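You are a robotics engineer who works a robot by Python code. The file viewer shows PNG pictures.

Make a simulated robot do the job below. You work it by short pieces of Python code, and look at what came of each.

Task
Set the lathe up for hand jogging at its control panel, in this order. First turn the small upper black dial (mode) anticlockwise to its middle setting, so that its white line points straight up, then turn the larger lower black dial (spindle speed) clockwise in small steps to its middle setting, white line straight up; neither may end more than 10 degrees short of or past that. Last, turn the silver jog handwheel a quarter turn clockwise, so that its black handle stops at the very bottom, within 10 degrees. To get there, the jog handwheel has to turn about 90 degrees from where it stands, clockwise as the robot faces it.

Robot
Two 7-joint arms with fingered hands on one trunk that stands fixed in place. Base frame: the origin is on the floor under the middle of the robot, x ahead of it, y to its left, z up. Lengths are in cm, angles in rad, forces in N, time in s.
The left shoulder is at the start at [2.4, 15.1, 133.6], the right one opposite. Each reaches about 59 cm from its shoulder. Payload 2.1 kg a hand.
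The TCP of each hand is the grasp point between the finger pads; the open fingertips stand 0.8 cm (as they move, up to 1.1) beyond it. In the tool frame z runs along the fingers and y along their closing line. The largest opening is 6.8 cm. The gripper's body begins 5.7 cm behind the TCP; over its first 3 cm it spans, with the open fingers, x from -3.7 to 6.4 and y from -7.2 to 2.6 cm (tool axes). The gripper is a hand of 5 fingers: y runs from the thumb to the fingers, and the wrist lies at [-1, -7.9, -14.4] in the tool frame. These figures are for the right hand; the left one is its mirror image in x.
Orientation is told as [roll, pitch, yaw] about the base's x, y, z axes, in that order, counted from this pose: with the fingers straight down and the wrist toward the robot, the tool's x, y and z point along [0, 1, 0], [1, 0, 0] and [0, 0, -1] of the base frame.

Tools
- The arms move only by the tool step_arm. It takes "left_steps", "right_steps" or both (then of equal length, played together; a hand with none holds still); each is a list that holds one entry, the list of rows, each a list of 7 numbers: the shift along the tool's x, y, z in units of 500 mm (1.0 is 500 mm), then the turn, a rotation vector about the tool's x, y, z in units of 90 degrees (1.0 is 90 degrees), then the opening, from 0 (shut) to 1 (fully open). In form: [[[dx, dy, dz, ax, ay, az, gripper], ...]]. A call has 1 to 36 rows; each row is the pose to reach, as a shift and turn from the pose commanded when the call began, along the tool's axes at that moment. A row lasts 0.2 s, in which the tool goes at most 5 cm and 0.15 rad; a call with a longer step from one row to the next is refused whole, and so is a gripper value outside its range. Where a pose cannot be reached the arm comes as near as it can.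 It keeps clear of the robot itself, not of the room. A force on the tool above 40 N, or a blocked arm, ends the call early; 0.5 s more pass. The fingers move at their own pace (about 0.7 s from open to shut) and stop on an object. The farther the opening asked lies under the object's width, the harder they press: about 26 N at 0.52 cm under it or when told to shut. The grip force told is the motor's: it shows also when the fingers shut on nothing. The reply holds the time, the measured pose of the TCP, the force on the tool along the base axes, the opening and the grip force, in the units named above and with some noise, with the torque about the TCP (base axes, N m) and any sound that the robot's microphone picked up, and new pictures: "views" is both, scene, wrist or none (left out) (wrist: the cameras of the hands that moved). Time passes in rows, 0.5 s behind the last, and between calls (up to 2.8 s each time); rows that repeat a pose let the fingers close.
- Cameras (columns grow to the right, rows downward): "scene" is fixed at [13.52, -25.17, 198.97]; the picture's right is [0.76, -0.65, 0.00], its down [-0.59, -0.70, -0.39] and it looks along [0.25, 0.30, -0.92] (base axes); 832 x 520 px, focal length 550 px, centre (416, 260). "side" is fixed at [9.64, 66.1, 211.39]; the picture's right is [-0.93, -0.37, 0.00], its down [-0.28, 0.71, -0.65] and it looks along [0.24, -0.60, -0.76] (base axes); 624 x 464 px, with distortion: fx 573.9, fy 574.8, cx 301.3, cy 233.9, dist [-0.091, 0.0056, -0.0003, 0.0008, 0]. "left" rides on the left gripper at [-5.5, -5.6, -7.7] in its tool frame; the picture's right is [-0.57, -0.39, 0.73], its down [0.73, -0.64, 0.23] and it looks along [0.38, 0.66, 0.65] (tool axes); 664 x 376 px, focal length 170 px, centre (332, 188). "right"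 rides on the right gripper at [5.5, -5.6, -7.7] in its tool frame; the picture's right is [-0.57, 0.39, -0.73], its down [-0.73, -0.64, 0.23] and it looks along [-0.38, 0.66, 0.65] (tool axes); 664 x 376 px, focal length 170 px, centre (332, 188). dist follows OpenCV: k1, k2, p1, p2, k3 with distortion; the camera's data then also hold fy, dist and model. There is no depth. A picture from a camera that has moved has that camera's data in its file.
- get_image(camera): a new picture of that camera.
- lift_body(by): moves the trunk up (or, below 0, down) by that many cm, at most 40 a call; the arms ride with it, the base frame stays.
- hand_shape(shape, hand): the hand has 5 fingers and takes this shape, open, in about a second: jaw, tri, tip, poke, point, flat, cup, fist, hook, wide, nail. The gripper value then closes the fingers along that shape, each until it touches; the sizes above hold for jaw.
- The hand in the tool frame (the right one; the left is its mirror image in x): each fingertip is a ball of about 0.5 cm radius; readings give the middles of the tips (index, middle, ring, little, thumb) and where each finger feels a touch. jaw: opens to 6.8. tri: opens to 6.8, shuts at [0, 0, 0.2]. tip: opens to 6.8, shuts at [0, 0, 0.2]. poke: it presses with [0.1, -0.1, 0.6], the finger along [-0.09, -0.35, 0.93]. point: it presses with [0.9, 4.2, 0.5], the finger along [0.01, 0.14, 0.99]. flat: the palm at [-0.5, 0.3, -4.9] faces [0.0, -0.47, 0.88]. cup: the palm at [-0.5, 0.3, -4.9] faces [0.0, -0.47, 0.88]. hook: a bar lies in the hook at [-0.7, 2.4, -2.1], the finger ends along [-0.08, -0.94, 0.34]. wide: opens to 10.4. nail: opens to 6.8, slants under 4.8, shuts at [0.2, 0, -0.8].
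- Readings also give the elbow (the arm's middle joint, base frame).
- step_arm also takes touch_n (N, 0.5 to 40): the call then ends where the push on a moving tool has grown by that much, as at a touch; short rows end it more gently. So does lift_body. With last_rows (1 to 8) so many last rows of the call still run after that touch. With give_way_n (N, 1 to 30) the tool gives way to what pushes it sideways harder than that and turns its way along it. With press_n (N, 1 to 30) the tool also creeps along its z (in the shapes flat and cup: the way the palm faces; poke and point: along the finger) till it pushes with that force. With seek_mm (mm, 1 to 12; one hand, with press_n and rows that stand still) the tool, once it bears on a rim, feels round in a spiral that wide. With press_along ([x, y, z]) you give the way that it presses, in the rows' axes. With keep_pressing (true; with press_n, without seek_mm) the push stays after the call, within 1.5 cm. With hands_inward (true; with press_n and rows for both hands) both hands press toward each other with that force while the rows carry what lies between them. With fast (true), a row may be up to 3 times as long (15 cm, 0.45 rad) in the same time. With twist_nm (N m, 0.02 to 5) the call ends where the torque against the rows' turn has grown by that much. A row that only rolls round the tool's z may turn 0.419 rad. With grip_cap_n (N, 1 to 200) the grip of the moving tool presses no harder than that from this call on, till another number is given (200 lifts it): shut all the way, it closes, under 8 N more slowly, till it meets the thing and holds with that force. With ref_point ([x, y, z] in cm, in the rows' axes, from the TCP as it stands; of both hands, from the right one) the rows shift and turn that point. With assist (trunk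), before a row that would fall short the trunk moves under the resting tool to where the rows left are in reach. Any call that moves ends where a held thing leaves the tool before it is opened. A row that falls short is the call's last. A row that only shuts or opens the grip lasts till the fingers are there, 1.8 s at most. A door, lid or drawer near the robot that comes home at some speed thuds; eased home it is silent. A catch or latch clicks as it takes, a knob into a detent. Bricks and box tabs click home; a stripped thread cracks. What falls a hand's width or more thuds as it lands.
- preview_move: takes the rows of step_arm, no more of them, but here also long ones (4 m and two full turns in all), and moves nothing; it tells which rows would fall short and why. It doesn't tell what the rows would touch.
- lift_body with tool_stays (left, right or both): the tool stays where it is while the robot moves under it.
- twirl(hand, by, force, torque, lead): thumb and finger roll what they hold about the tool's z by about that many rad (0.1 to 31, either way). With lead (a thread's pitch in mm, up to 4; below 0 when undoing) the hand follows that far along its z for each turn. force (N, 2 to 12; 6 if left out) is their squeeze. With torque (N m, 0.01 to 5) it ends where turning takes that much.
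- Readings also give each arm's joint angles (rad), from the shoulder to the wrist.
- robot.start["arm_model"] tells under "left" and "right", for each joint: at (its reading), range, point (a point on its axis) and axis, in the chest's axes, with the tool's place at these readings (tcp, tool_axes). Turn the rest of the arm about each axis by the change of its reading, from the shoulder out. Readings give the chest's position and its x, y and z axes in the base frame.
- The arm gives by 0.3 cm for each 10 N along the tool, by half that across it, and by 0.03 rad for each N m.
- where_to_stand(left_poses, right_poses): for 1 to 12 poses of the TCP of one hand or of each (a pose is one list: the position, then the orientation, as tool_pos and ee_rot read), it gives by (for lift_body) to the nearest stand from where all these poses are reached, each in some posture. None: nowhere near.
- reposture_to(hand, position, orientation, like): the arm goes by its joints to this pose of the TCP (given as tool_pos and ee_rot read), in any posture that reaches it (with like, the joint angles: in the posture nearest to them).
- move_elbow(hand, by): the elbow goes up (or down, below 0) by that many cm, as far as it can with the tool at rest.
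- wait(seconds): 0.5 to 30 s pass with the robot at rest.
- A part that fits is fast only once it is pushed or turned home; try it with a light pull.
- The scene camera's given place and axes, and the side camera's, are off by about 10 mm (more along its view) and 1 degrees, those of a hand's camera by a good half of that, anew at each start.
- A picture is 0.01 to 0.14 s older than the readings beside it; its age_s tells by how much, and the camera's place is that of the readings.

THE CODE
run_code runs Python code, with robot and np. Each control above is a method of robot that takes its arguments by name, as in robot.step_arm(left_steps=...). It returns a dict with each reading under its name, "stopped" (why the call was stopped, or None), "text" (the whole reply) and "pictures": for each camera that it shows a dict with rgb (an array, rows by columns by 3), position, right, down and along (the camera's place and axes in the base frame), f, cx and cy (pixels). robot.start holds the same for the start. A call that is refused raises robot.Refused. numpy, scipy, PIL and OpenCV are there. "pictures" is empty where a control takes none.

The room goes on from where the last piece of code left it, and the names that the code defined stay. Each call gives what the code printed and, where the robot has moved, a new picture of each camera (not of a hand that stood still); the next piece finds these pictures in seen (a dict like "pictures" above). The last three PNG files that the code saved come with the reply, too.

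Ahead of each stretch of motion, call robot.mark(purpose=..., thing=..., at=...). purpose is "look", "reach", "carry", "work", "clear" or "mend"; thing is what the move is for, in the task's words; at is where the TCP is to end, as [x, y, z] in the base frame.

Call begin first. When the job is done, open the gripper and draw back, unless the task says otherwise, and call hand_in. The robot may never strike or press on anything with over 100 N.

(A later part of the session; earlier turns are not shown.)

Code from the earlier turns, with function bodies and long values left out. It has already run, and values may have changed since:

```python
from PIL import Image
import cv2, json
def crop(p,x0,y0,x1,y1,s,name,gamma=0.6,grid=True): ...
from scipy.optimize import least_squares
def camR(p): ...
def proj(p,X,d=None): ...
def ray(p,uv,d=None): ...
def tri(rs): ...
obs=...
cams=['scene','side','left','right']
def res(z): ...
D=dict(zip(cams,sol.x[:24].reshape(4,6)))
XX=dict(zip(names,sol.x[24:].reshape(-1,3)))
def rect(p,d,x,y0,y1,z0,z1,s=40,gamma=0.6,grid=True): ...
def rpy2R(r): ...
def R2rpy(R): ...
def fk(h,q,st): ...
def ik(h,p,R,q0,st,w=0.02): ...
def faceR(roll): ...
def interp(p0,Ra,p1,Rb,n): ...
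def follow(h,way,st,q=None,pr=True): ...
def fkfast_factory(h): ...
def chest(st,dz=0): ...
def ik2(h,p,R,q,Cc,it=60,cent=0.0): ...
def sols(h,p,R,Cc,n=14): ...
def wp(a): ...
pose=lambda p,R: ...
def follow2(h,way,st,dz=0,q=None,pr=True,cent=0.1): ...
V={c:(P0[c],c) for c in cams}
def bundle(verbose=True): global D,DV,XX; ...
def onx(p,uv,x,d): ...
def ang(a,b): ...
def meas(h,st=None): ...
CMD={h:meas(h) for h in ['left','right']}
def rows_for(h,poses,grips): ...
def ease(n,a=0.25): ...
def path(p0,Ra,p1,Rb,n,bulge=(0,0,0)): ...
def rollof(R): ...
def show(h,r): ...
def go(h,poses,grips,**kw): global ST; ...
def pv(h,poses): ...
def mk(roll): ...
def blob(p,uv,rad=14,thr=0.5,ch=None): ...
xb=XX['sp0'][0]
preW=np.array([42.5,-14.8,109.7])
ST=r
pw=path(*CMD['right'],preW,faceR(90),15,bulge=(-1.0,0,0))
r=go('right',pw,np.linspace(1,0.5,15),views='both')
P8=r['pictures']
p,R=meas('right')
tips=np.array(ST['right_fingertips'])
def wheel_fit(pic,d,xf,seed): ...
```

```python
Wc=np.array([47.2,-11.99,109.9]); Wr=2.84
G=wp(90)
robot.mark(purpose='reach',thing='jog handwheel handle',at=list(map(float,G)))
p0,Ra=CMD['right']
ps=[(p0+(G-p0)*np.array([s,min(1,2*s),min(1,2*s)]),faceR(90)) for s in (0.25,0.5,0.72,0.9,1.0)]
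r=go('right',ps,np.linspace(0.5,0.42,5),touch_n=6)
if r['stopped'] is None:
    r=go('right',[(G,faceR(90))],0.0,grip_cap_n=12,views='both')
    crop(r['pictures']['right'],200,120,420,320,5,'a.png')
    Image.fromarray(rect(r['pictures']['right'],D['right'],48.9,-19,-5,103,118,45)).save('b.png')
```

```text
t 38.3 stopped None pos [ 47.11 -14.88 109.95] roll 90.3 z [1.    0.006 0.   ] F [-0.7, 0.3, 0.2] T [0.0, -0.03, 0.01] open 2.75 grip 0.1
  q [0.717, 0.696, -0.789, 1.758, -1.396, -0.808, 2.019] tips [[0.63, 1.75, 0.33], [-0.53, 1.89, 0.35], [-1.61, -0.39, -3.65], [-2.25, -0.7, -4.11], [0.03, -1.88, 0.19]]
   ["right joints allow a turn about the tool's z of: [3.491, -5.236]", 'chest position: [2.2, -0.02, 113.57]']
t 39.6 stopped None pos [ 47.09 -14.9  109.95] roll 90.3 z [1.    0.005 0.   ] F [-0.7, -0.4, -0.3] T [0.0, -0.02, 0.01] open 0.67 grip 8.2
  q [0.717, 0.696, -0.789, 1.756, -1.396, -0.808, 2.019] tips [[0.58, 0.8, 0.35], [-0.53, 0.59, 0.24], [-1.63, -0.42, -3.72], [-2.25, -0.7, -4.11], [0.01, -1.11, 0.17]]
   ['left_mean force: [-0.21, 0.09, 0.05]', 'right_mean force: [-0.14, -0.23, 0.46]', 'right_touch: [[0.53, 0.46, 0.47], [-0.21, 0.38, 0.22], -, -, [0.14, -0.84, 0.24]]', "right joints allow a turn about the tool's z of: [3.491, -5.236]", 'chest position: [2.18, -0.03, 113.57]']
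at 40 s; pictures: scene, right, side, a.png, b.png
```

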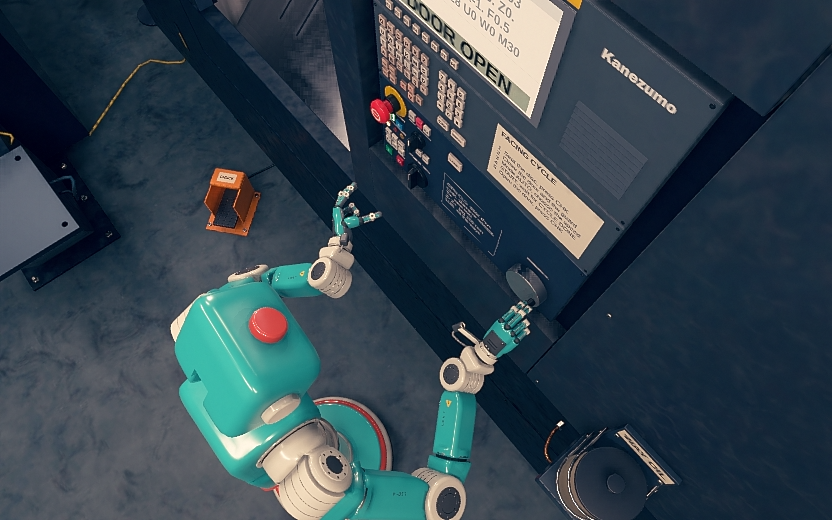

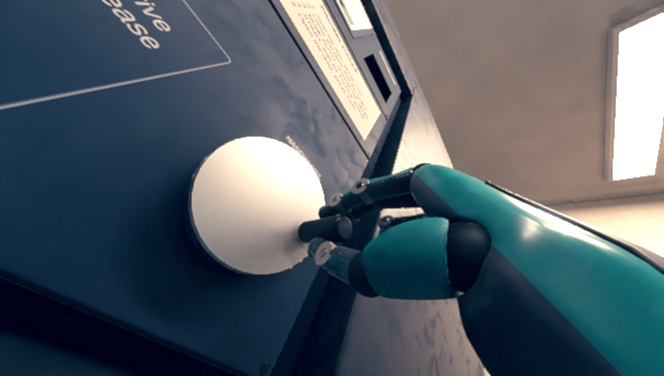

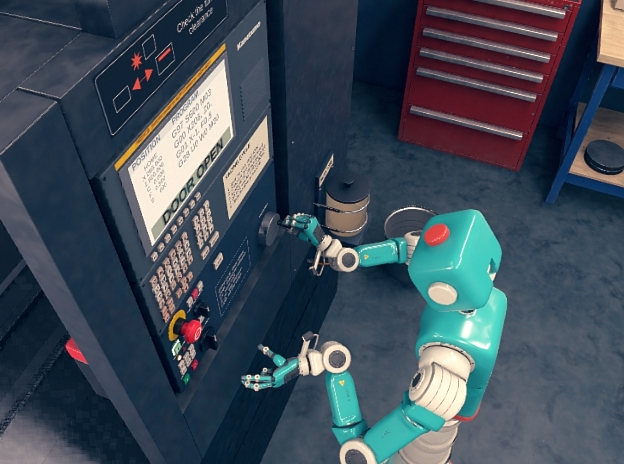

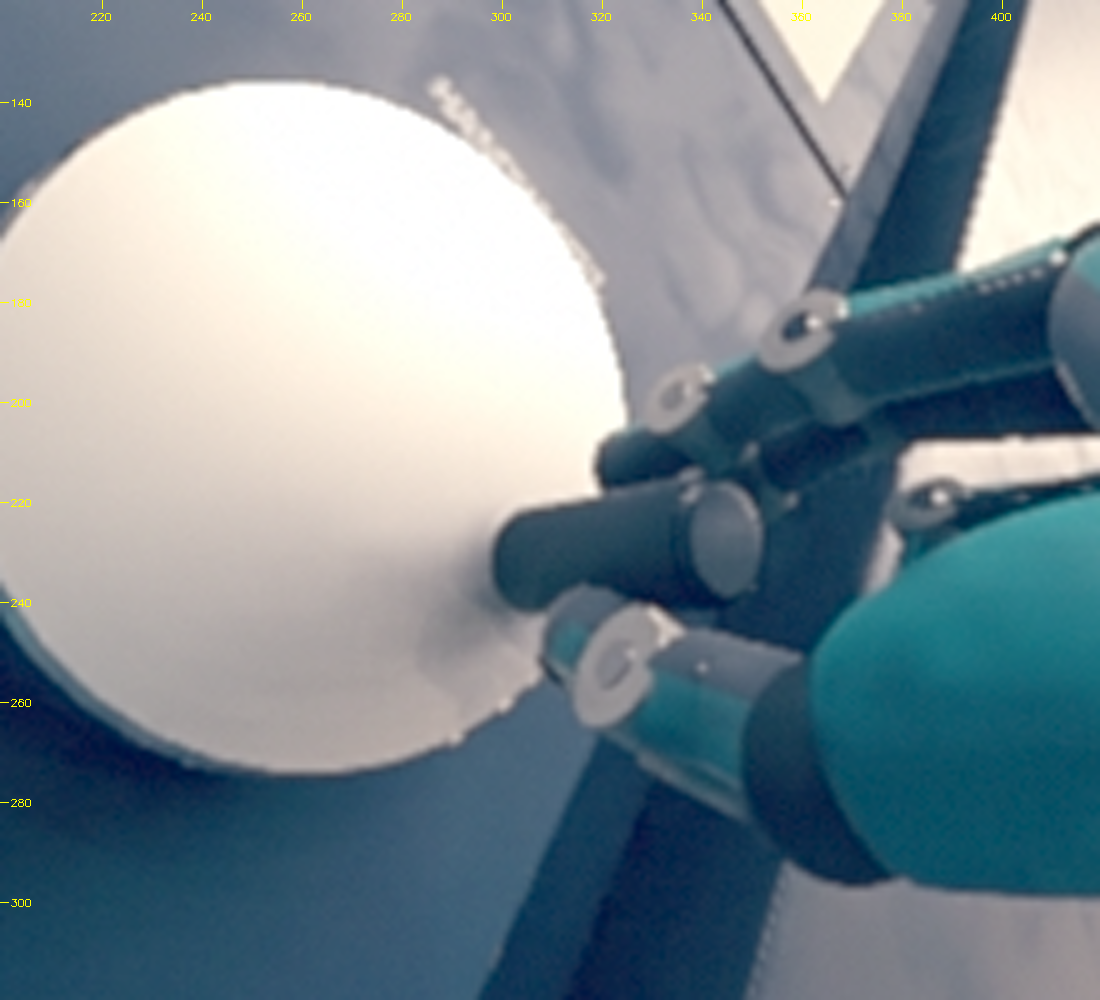

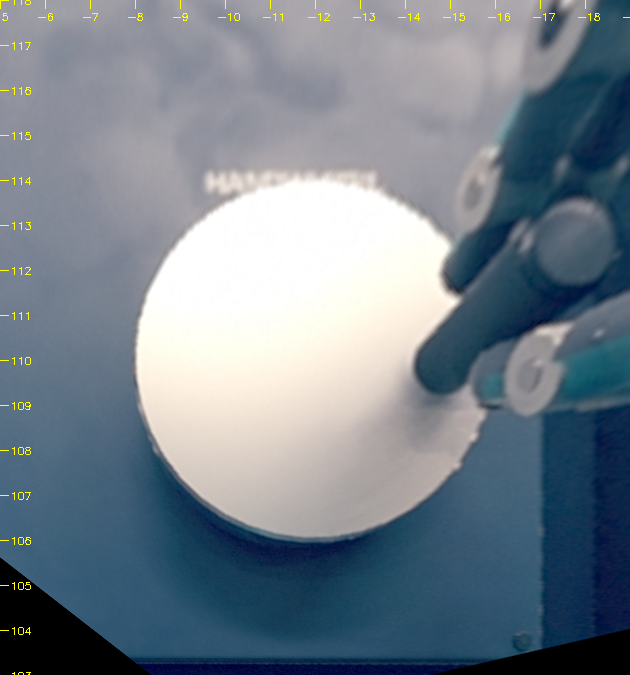

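```python
E=wp(179)
robot.mark(purpose='work',thing='jog handwheel',at=list(map(float,E)))
ps=[(wp(90+89*s),faceR(90+89*s)) for s in ease(16)]
r=go('right',ps,0.0,touch_n=12,views='both')
P9=r['pictures']
crop(P9['right'],160,110,420,320,4,'a.png')
Image.fromarray(rect(P9['right'],D['right'],48.9,-19,-5,103,118,45)).save('b.png')
```

```text
t 43.9 stopped None pos [ 46.96 -11.9  107.11] roll 179.3 z [ 1.    -0.001 -0.003] F [-0.2, 0.5, -0.4] T [0.03, 0.06, -0.03] open 0.46 grip 8.9
  q [0.672, 0.049, -0.559, 1.717, -1.033, -1.386, 2.513] tips [[0.4, 0.84, 0.3], [-0.61, 0.58, 0.34], [-1.68, -0.31, -4.27], [-2.42, -0.4, -4.6], [0.01, -1.01, 0.18]]
   ['right_touch: [[0.43, 0.43, 0.28], [-0.33, 0.39, 0.42], -, -, [-0.06, -0.83, 0.15]]', "right joints allow a turn about the tool's z of: [1.745, -3.84]", 'chest position: [2.16, 0.01, 113.57]']
at 44 s; pictures: scene, right, side, a.png, b.png
```

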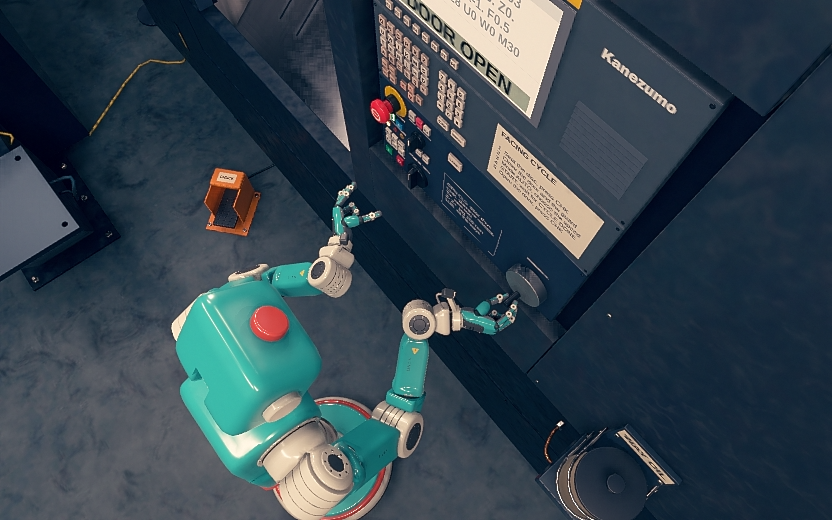

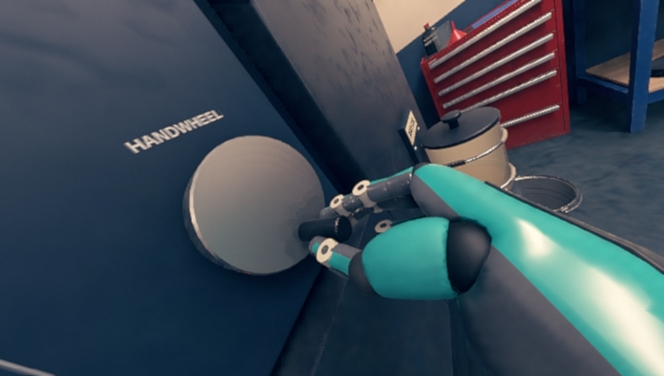

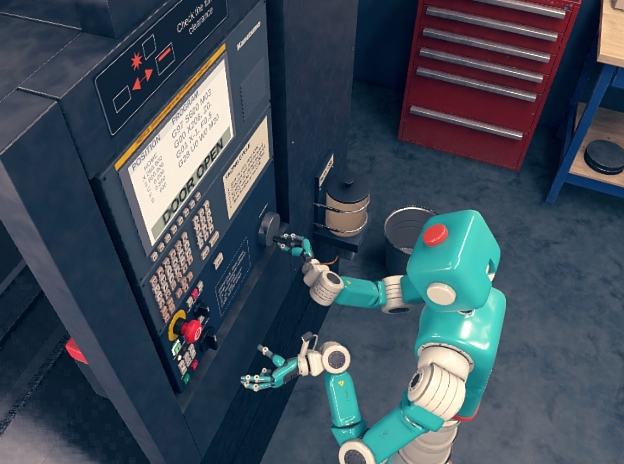

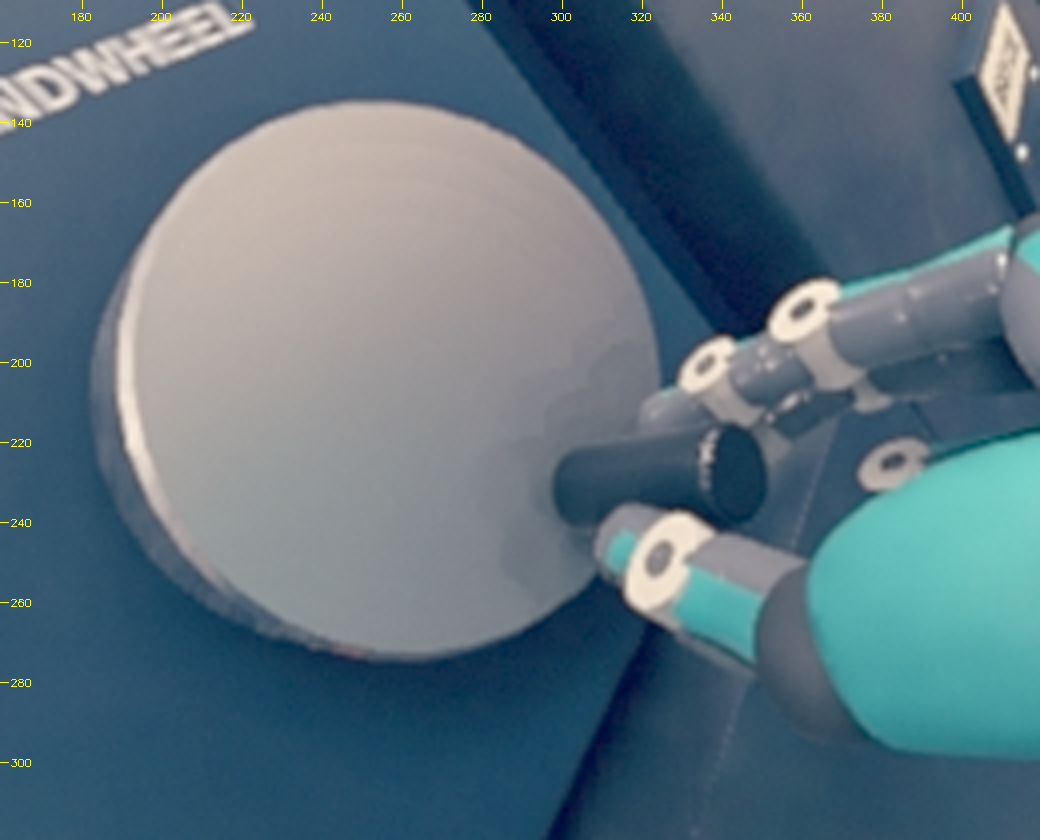

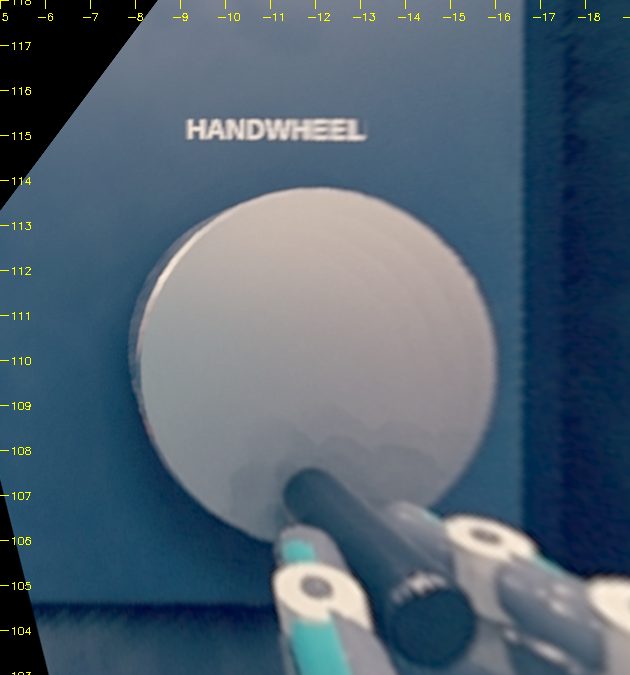

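```python
R=faceR(179); endR=E+[-9,-1.5,0.6]
robot.mark(purpose='clear',thing='jog handwheel',at=list(map(float,endR)))
ps=[(E,R),(E+[-0.01,0,0],R),(E+[-0.8,0,0],R),(E+[-2.5,0,0],R),(E+[-4.8,-0.2,0.1],R),(E+[-7,-0.8,0.3],R),(E+[-8.4,-1.3,0.5],R),(endR,R)]
r=go('right',ps,[0.5,0.5,0.5,0.5,0.65,0.85,1,1],views='both')
Pf={c:robot.get_image(camera=c)['pictures'][c] for c in cams}
Image.fromarray(np.hstack([rect(Pf[c],D[c],48.9,-19,-5,103,118,45) for c in ['right','scene']])).save('a.png')
Image.fromarray(rect(Pf['left'],D['left'],xb,12,28,102,126,42)).save('b.png')
crop(Pf['right'],150,100,370,300,5,'c.png')
print(wheel_fit(Pf['right'],D['right'],48.9,np.array([48.9,-12,109.9])))
```

```text
t 47.4 stopped None pos [ 38.06 -13.58 107.55] roll 179.3 z [ 1.    -0.001 -0.003] F [-0.2, 0.5, -0.4] T [0.01, 0.0, 0.01] open 6.51 grip 0.0
  q [0.475, 0.251, -0.686, 2.243, -1.045, -1.653, 2.381] tips [[0.64, 3.69, 0.27], [-0.58, 3.91, 0.22], [-1.59, -0.47, -3.66], [-2.39, -0.55, -4.06], [-0.03, -3.84, 0.08]]
   ["right joints allow a turn about the tool's z of: [1.571, -2.967]", 'chest position: [2.09, 0.05, 113.54]']
(array([-12.0563307 , 110.00260021,   3.97690123]), 60)
at 47 s; pictures: scene, right, side, a.png, b.png, c.png
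```

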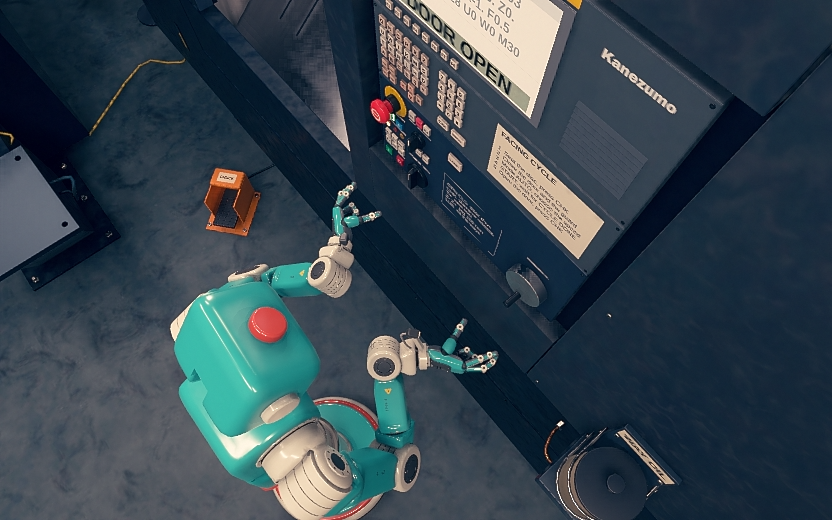

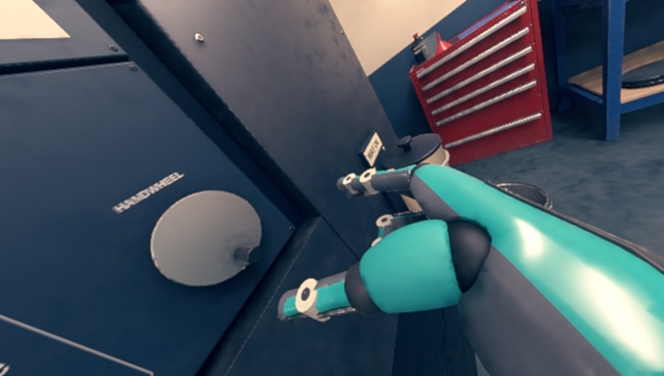

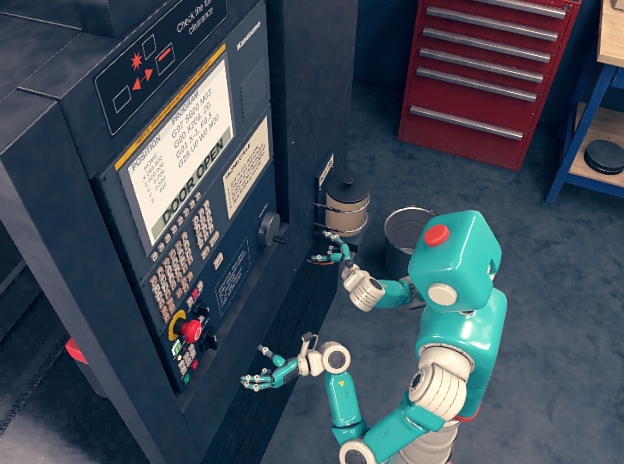

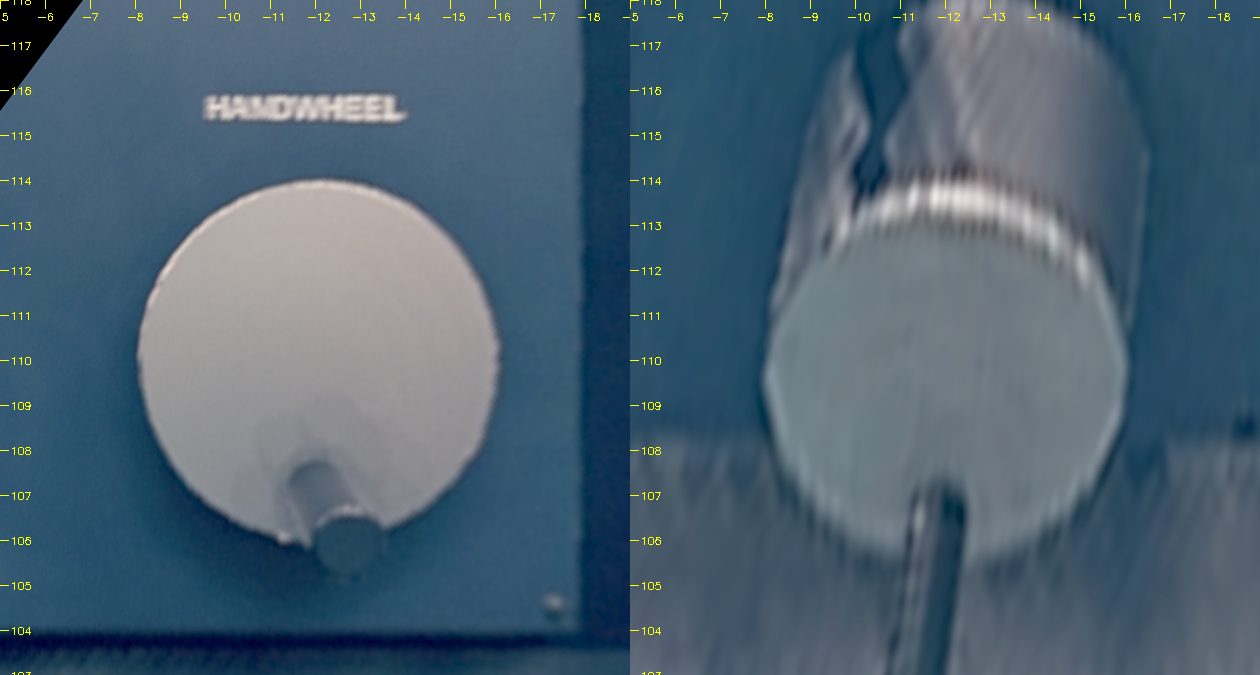

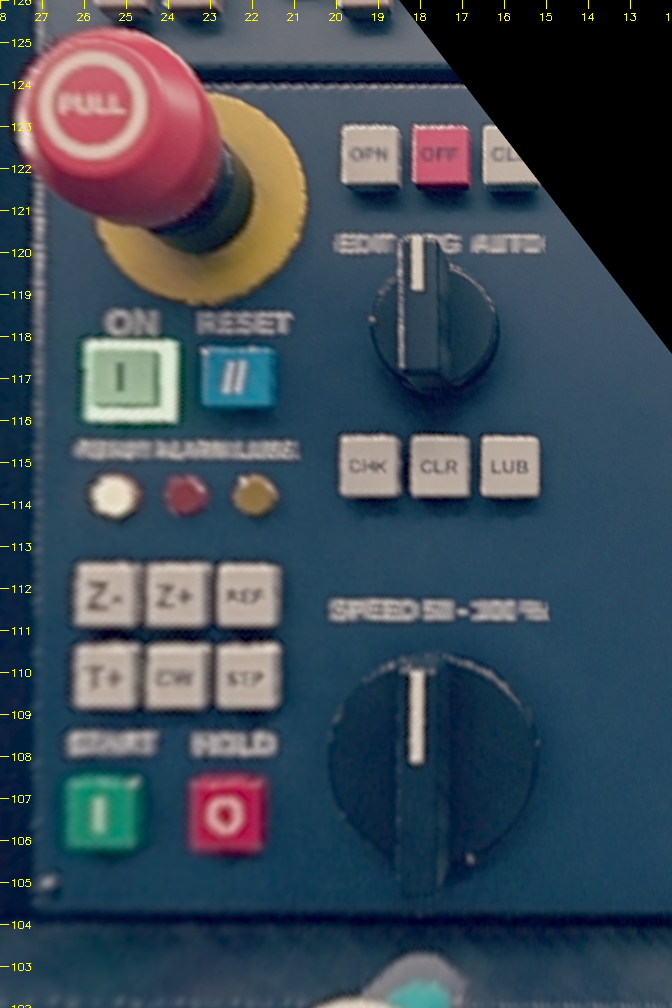

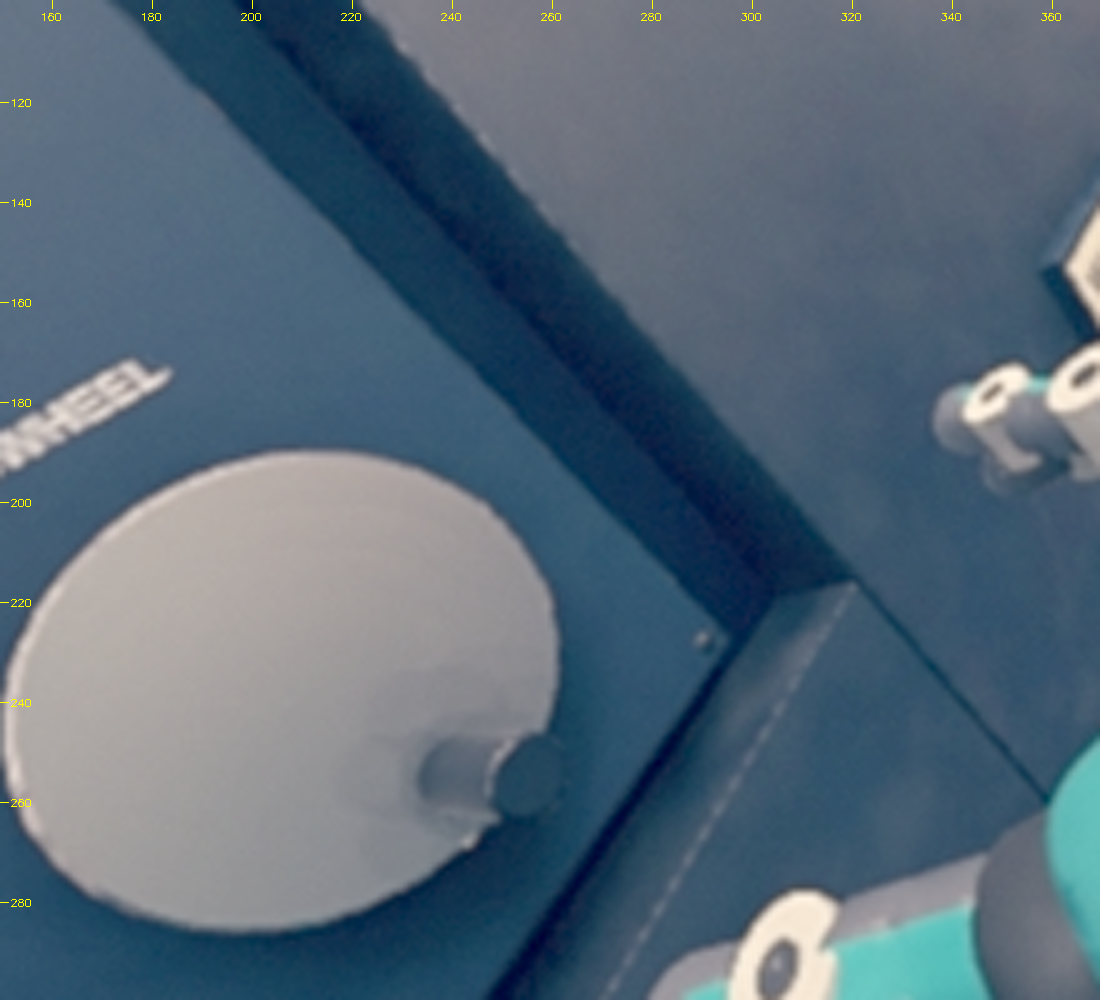

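Request:
hand_in()

```text
Handed in.
```

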